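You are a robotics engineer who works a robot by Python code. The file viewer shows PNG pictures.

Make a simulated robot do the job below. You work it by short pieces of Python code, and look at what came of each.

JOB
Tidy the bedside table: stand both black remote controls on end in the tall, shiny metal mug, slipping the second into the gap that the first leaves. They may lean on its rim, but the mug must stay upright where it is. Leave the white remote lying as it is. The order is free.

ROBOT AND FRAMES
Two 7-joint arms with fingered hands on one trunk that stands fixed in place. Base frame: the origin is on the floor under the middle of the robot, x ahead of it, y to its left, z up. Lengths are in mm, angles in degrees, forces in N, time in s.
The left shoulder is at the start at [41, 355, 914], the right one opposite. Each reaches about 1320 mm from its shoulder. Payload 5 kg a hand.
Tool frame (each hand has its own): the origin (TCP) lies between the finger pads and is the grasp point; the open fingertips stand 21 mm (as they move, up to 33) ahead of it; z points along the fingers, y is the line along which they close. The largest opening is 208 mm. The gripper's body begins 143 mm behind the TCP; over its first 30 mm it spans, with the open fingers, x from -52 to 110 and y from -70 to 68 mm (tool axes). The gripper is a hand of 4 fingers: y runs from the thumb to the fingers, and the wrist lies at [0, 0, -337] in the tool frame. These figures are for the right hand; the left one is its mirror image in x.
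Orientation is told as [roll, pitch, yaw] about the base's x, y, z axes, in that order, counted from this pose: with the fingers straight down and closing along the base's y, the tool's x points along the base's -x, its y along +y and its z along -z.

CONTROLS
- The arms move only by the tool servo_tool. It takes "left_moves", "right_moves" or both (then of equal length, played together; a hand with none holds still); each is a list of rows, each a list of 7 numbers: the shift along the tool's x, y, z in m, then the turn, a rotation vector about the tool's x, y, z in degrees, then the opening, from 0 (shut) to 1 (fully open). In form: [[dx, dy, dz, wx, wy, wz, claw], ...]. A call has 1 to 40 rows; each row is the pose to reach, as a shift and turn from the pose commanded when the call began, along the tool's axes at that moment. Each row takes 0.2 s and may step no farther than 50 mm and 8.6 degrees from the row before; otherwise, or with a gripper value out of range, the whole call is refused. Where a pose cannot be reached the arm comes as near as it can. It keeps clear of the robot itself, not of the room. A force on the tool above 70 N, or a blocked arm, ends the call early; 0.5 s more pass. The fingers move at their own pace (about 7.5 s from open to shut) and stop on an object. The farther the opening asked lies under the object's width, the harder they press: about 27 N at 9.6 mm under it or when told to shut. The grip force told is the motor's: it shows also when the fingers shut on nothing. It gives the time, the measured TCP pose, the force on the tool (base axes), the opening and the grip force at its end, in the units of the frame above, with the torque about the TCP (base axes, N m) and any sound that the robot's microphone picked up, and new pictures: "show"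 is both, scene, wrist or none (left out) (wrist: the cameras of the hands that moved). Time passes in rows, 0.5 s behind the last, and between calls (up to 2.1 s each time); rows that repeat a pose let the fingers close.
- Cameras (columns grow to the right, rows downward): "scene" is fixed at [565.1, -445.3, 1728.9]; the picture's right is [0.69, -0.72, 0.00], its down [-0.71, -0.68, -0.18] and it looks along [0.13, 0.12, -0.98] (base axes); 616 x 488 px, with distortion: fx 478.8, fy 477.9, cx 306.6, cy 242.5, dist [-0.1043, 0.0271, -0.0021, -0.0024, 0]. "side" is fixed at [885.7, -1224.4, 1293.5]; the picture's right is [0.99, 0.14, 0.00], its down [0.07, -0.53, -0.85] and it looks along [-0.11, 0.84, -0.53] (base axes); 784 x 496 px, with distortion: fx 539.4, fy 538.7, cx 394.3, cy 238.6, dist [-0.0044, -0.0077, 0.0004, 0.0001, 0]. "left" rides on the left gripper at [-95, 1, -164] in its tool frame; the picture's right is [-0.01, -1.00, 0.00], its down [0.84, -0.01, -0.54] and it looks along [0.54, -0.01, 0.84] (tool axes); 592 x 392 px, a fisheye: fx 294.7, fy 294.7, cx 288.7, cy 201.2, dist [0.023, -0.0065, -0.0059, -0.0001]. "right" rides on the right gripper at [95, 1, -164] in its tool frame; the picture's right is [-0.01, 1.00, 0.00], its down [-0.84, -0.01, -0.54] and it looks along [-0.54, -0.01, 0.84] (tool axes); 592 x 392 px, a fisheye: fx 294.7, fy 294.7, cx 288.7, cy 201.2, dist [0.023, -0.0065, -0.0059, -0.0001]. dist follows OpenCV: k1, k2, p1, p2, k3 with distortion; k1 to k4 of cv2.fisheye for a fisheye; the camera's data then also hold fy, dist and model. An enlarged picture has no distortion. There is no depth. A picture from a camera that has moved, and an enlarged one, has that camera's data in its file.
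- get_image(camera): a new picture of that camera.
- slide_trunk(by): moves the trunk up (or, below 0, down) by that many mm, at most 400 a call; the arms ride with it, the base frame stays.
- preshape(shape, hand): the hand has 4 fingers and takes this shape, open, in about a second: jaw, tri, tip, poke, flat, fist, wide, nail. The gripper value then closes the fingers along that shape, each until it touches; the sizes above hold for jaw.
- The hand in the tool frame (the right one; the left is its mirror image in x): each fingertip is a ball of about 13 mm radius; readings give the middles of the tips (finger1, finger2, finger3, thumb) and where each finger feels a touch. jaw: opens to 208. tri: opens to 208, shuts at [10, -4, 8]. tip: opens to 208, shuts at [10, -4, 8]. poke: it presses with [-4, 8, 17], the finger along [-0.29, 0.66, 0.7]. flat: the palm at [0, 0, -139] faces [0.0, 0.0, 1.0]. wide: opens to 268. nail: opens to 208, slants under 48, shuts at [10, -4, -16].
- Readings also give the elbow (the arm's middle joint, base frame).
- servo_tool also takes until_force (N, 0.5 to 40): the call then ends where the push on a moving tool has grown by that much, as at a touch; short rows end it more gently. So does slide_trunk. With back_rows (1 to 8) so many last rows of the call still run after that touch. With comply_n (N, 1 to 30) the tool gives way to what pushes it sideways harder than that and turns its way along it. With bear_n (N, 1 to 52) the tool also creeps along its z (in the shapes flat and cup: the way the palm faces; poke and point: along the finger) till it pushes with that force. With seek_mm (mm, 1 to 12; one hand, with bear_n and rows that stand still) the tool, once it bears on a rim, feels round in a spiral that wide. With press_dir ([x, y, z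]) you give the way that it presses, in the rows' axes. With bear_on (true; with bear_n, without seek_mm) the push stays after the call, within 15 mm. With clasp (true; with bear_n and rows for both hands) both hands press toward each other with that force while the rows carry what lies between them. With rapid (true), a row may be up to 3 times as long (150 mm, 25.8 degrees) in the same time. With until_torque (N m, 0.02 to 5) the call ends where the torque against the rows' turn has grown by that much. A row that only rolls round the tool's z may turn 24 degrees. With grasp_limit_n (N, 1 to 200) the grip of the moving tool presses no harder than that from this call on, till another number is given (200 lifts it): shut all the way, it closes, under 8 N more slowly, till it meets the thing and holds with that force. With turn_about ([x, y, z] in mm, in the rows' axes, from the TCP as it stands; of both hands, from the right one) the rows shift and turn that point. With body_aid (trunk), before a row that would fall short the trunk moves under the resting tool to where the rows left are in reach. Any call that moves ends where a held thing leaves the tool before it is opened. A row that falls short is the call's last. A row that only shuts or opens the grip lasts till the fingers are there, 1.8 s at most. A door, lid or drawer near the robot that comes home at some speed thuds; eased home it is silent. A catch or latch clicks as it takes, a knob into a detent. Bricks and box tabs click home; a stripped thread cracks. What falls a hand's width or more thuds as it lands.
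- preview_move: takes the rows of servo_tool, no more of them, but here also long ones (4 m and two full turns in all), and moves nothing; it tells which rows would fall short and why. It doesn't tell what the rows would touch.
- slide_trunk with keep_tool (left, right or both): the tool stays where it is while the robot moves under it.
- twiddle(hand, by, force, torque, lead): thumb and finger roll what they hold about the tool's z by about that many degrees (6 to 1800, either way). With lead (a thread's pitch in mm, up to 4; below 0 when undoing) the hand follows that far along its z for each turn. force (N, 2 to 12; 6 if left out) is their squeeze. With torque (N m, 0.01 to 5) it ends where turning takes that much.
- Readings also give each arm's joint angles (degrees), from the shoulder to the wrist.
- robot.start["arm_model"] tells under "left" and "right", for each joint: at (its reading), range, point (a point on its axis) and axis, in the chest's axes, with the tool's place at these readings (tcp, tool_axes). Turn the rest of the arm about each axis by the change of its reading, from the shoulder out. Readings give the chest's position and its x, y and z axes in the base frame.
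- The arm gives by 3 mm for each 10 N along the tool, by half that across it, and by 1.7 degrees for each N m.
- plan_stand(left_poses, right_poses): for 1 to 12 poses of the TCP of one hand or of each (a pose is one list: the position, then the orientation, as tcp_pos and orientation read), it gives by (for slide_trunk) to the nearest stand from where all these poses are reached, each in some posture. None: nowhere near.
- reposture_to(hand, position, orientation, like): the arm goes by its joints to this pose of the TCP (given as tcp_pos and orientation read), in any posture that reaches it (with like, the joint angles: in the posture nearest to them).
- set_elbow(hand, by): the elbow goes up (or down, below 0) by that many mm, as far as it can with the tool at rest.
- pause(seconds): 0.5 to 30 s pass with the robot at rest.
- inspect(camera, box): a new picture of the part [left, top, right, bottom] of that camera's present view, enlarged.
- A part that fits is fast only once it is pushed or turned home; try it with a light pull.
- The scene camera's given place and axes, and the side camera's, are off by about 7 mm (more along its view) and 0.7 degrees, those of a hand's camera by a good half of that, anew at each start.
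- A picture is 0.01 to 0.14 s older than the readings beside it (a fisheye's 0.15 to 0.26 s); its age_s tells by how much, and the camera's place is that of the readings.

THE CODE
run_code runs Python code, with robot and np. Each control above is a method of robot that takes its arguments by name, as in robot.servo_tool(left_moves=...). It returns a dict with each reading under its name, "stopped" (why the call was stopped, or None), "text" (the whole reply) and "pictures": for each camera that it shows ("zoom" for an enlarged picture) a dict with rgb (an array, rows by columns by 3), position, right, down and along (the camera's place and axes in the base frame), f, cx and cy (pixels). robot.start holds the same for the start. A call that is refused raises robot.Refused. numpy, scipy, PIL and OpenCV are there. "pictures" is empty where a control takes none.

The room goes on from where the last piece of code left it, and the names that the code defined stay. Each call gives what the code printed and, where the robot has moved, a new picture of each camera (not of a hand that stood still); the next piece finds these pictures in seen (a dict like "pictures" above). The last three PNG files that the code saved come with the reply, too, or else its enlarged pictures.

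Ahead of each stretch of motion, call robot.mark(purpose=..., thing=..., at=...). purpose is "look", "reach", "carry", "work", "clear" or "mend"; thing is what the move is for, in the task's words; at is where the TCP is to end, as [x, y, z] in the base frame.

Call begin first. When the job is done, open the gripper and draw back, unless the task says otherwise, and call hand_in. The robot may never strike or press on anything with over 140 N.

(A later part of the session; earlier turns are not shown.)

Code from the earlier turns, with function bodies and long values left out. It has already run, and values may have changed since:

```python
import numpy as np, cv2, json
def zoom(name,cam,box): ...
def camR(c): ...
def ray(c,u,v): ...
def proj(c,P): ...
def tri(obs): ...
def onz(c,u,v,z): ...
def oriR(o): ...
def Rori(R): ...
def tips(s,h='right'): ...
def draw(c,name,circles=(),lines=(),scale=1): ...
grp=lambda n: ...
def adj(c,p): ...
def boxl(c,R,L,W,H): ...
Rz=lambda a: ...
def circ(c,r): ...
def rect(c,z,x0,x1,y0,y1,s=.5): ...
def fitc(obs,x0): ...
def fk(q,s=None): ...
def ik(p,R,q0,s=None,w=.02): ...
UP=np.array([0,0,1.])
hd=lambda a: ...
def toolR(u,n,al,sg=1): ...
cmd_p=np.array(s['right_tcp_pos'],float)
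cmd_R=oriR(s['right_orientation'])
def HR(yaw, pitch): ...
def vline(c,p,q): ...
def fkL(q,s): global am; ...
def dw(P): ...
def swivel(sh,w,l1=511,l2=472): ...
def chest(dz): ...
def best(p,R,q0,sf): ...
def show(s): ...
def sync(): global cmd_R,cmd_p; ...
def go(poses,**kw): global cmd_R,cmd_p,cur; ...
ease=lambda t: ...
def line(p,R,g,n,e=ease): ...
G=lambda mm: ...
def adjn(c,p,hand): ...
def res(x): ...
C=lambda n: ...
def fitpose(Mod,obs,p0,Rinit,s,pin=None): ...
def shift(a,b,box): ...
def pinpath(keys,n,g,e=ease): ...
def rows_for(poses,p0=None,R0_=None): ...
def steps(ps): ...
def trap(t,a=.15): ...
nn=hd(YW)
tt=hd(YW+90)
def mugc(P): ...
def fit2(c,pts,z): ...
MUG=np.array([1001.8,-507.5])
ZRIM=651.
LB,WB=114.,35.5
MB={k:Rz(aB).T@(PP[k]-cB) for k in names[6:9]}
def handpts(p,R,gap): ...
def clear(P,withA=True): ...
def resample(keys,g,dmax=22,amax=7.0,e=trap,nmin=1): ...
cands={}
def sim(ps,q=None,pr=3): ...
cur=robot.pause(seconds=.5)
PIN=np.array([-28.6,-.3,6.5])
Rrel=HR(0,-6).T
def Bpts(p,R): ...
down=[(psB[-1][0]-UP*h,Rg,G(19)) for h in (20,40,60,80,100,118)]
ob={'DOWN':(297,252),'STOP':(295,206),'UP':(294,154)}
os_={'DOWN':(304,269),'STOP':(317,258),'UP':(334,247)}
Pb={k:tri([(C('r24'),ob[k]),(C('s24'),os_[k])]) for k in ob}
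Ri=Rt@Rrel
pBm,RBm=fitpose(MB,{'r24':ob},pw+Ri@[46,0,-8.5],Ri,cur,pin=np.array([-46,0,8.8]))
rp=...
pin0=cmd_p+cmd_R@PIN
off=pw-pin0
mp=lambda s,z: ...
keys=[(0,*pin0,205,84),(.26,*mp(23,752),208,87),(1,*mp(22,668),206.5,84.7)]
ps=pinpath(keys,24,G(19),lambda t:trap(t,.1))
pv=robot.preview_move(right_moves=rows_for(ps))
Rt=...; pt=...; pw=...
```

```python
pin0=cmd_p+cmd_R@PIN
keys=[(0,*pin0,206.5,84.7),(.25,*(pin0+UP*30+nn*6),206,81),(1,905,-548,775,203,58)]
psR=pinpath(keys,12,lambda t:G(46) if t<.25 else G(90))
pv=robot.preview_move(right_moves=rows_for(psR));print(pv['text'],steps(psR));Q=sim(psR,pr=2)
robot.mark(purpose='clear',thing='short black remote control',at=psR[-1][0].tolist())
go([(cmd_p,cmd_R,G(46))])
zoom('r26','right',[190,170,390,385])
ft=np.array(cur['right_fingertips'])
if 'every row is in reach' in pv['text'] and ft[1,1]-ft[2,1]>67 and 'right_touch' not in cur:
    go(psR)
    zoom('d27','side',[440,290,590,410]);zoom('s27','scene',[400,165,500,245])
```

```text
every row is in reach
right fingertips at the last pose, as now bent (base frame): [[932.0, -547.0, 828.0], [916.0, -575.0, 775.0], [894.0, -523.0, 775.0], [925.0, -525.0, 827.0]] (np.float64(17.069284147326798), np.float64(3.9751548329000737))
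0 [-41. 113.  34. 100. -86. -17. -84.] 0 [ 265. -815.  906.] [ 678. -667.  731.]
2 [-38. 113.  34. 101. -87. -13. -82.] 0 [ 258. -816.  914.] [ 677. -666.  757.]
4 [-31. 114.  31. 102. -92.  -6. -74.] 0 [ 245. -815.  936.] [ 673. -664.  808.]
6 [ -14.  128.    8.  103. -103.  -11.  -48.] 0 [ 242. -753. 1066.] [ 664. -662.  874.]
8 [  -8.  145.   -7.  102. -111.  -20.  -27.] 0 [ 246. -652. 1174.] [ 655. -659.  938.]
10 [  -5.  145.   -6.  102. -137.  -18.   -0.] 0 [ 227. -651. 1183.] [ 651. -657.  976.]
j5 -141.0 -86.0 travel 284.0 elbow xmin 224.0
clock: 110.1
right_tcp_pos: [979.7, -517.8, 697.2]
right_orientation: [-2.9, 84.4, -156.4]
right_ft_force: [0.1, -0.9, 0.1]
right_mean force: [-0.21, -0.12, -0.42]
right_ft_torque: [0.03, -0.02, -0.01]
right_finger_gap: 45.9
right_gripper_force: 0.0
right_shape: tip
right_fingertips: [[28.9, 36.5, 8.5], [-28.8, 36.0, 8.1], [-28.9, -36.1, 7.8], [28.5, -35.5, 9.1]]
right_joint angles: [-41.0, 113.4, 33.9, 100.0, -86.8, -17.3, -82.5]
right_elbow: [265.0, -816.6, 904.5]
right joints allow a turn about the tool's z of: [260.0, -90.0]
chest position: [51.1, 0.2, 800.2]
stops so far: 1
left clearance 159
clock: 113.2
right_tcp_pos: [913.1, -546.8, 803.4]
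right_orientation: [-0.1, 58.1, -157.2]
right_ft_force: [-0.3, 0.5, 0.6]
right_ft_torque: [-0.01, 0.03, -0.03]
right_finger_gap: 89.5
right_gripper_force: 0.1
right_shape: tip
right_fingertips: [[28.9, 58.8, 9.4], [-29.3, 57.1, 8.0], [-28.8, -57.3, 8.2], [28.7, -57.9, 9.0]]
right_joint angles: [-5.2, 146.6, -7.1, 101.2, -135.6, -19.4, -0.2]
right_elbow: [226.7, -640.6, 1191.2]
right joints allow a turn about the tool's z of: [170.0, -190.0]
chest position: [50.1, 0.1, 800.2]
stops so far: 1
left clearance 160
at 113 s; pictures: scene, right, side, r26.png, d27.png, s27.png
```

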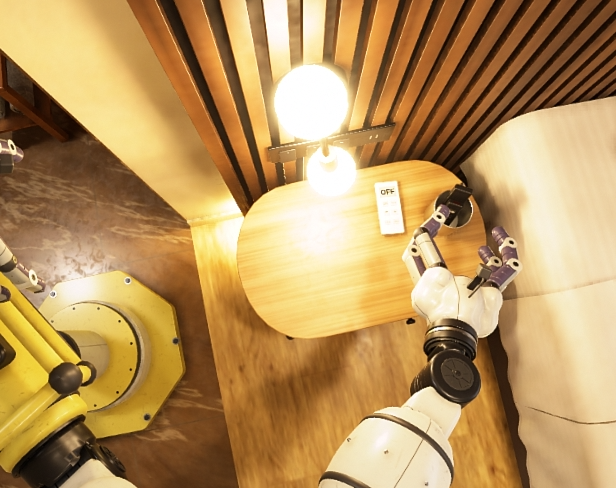

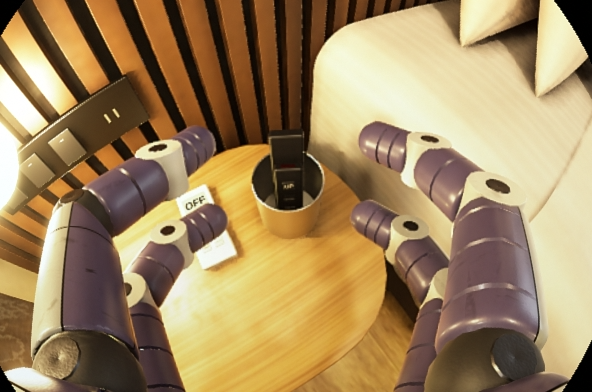

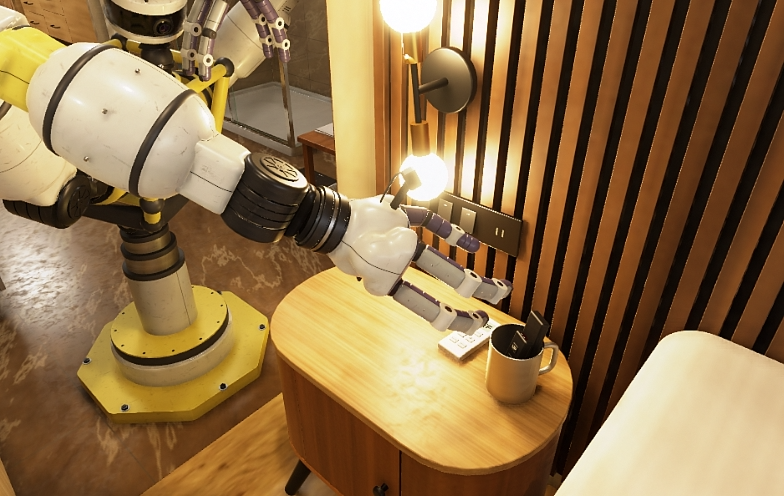

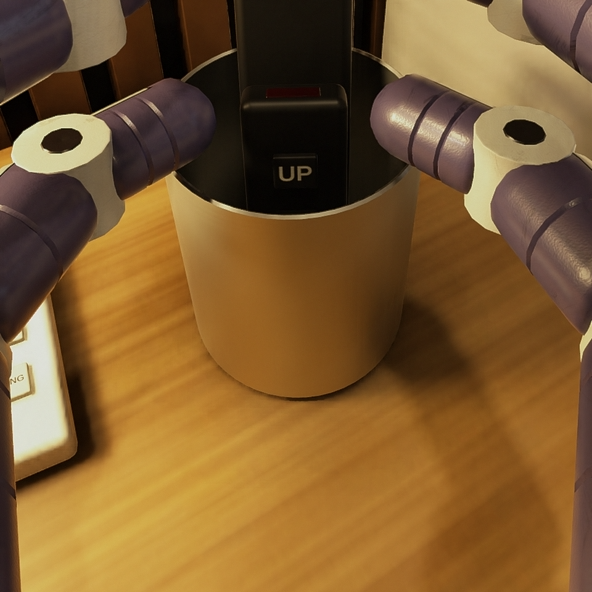

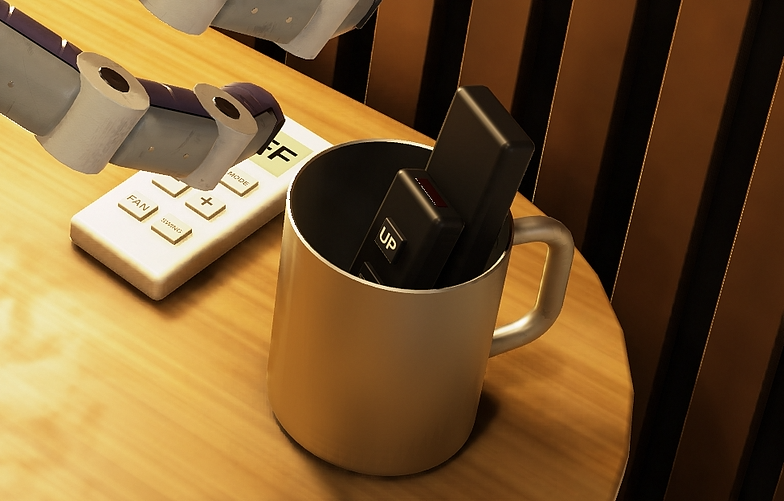

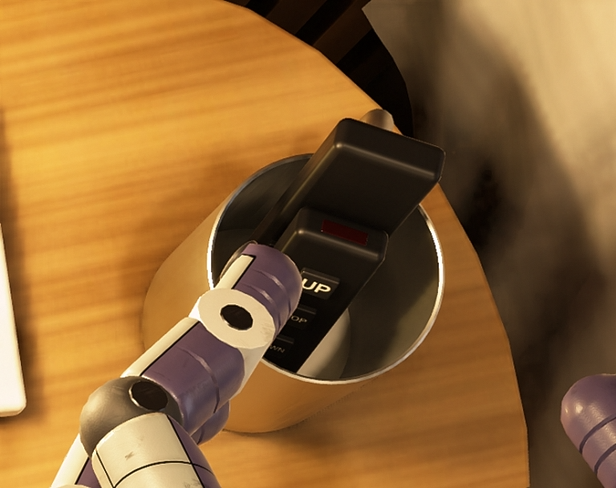

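```python
zoom('r28','right',[235,120,345,245]);zoom('dM2','side',[450,315,595,410])
print('mug shift px',shift('dM','dM2',(470,130,595,330)),shift('dM','dM2',(190,380,470,480)),'white shift px',shift('dM','dM2',(0,110,150,250)))
Pu=tri([(C('s27'),(317,288)),(C('d27'),(387,241))]);print(mugc(Pu[0]),Pu[1])
Ps=tri([(C('s27'),(345,231)),(C('d27'),(430,191))]);print(mugc(Ps[0]),Ps[1])
d=mugc(Ps[0])[0]-mugc(Pu[0])[0];print(d,np.linalg.norm(d),'lean',np.degrees(np.arctan2(-d[0],d[2])-np.arctan2(18.1-7.5,57-31.4)))
```

```text
mug shift px (0, 0, 0.8492413759231567) (0, 0, 0.9919959306716919) white shift px (0, 0, 0.9959980249404907)
[[  2.74  -0.06 640.88]] [0.0, 0.0]
[[-14.74  -1.15 663.03]] [0.3, 0.3]
[-17.48  -1.09  22.15] 28.236216843164957 lean 15.796007598810657
at 113 s; pictures: r28.png, dM2.png
```

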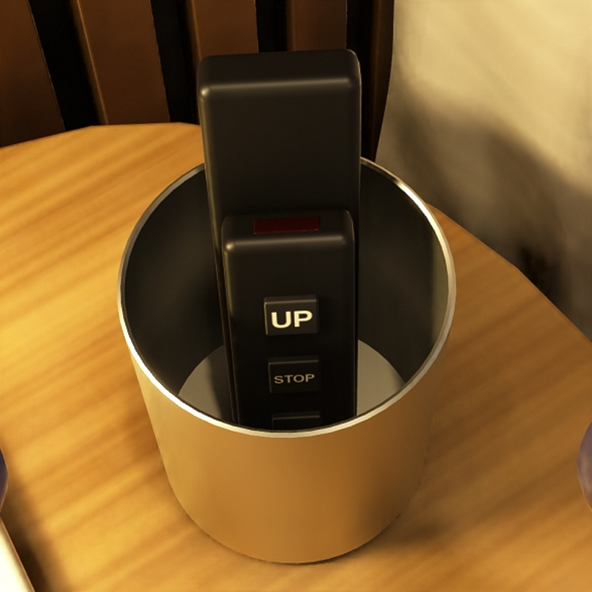

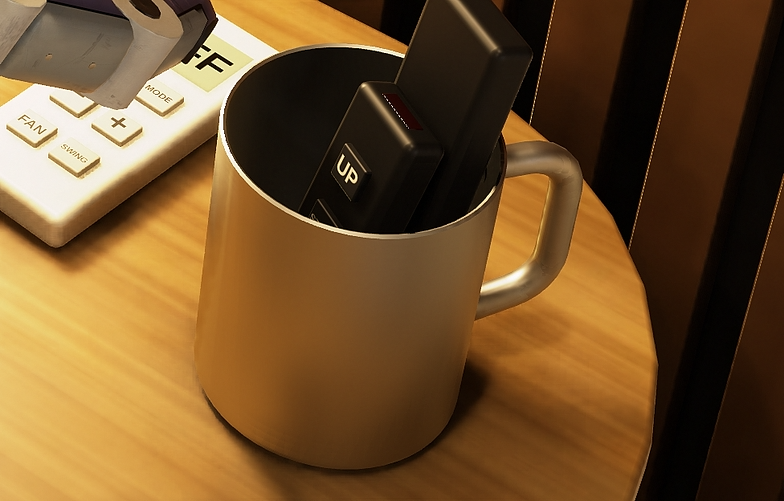

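Request:
hand_in()

```text
Handed in.
```

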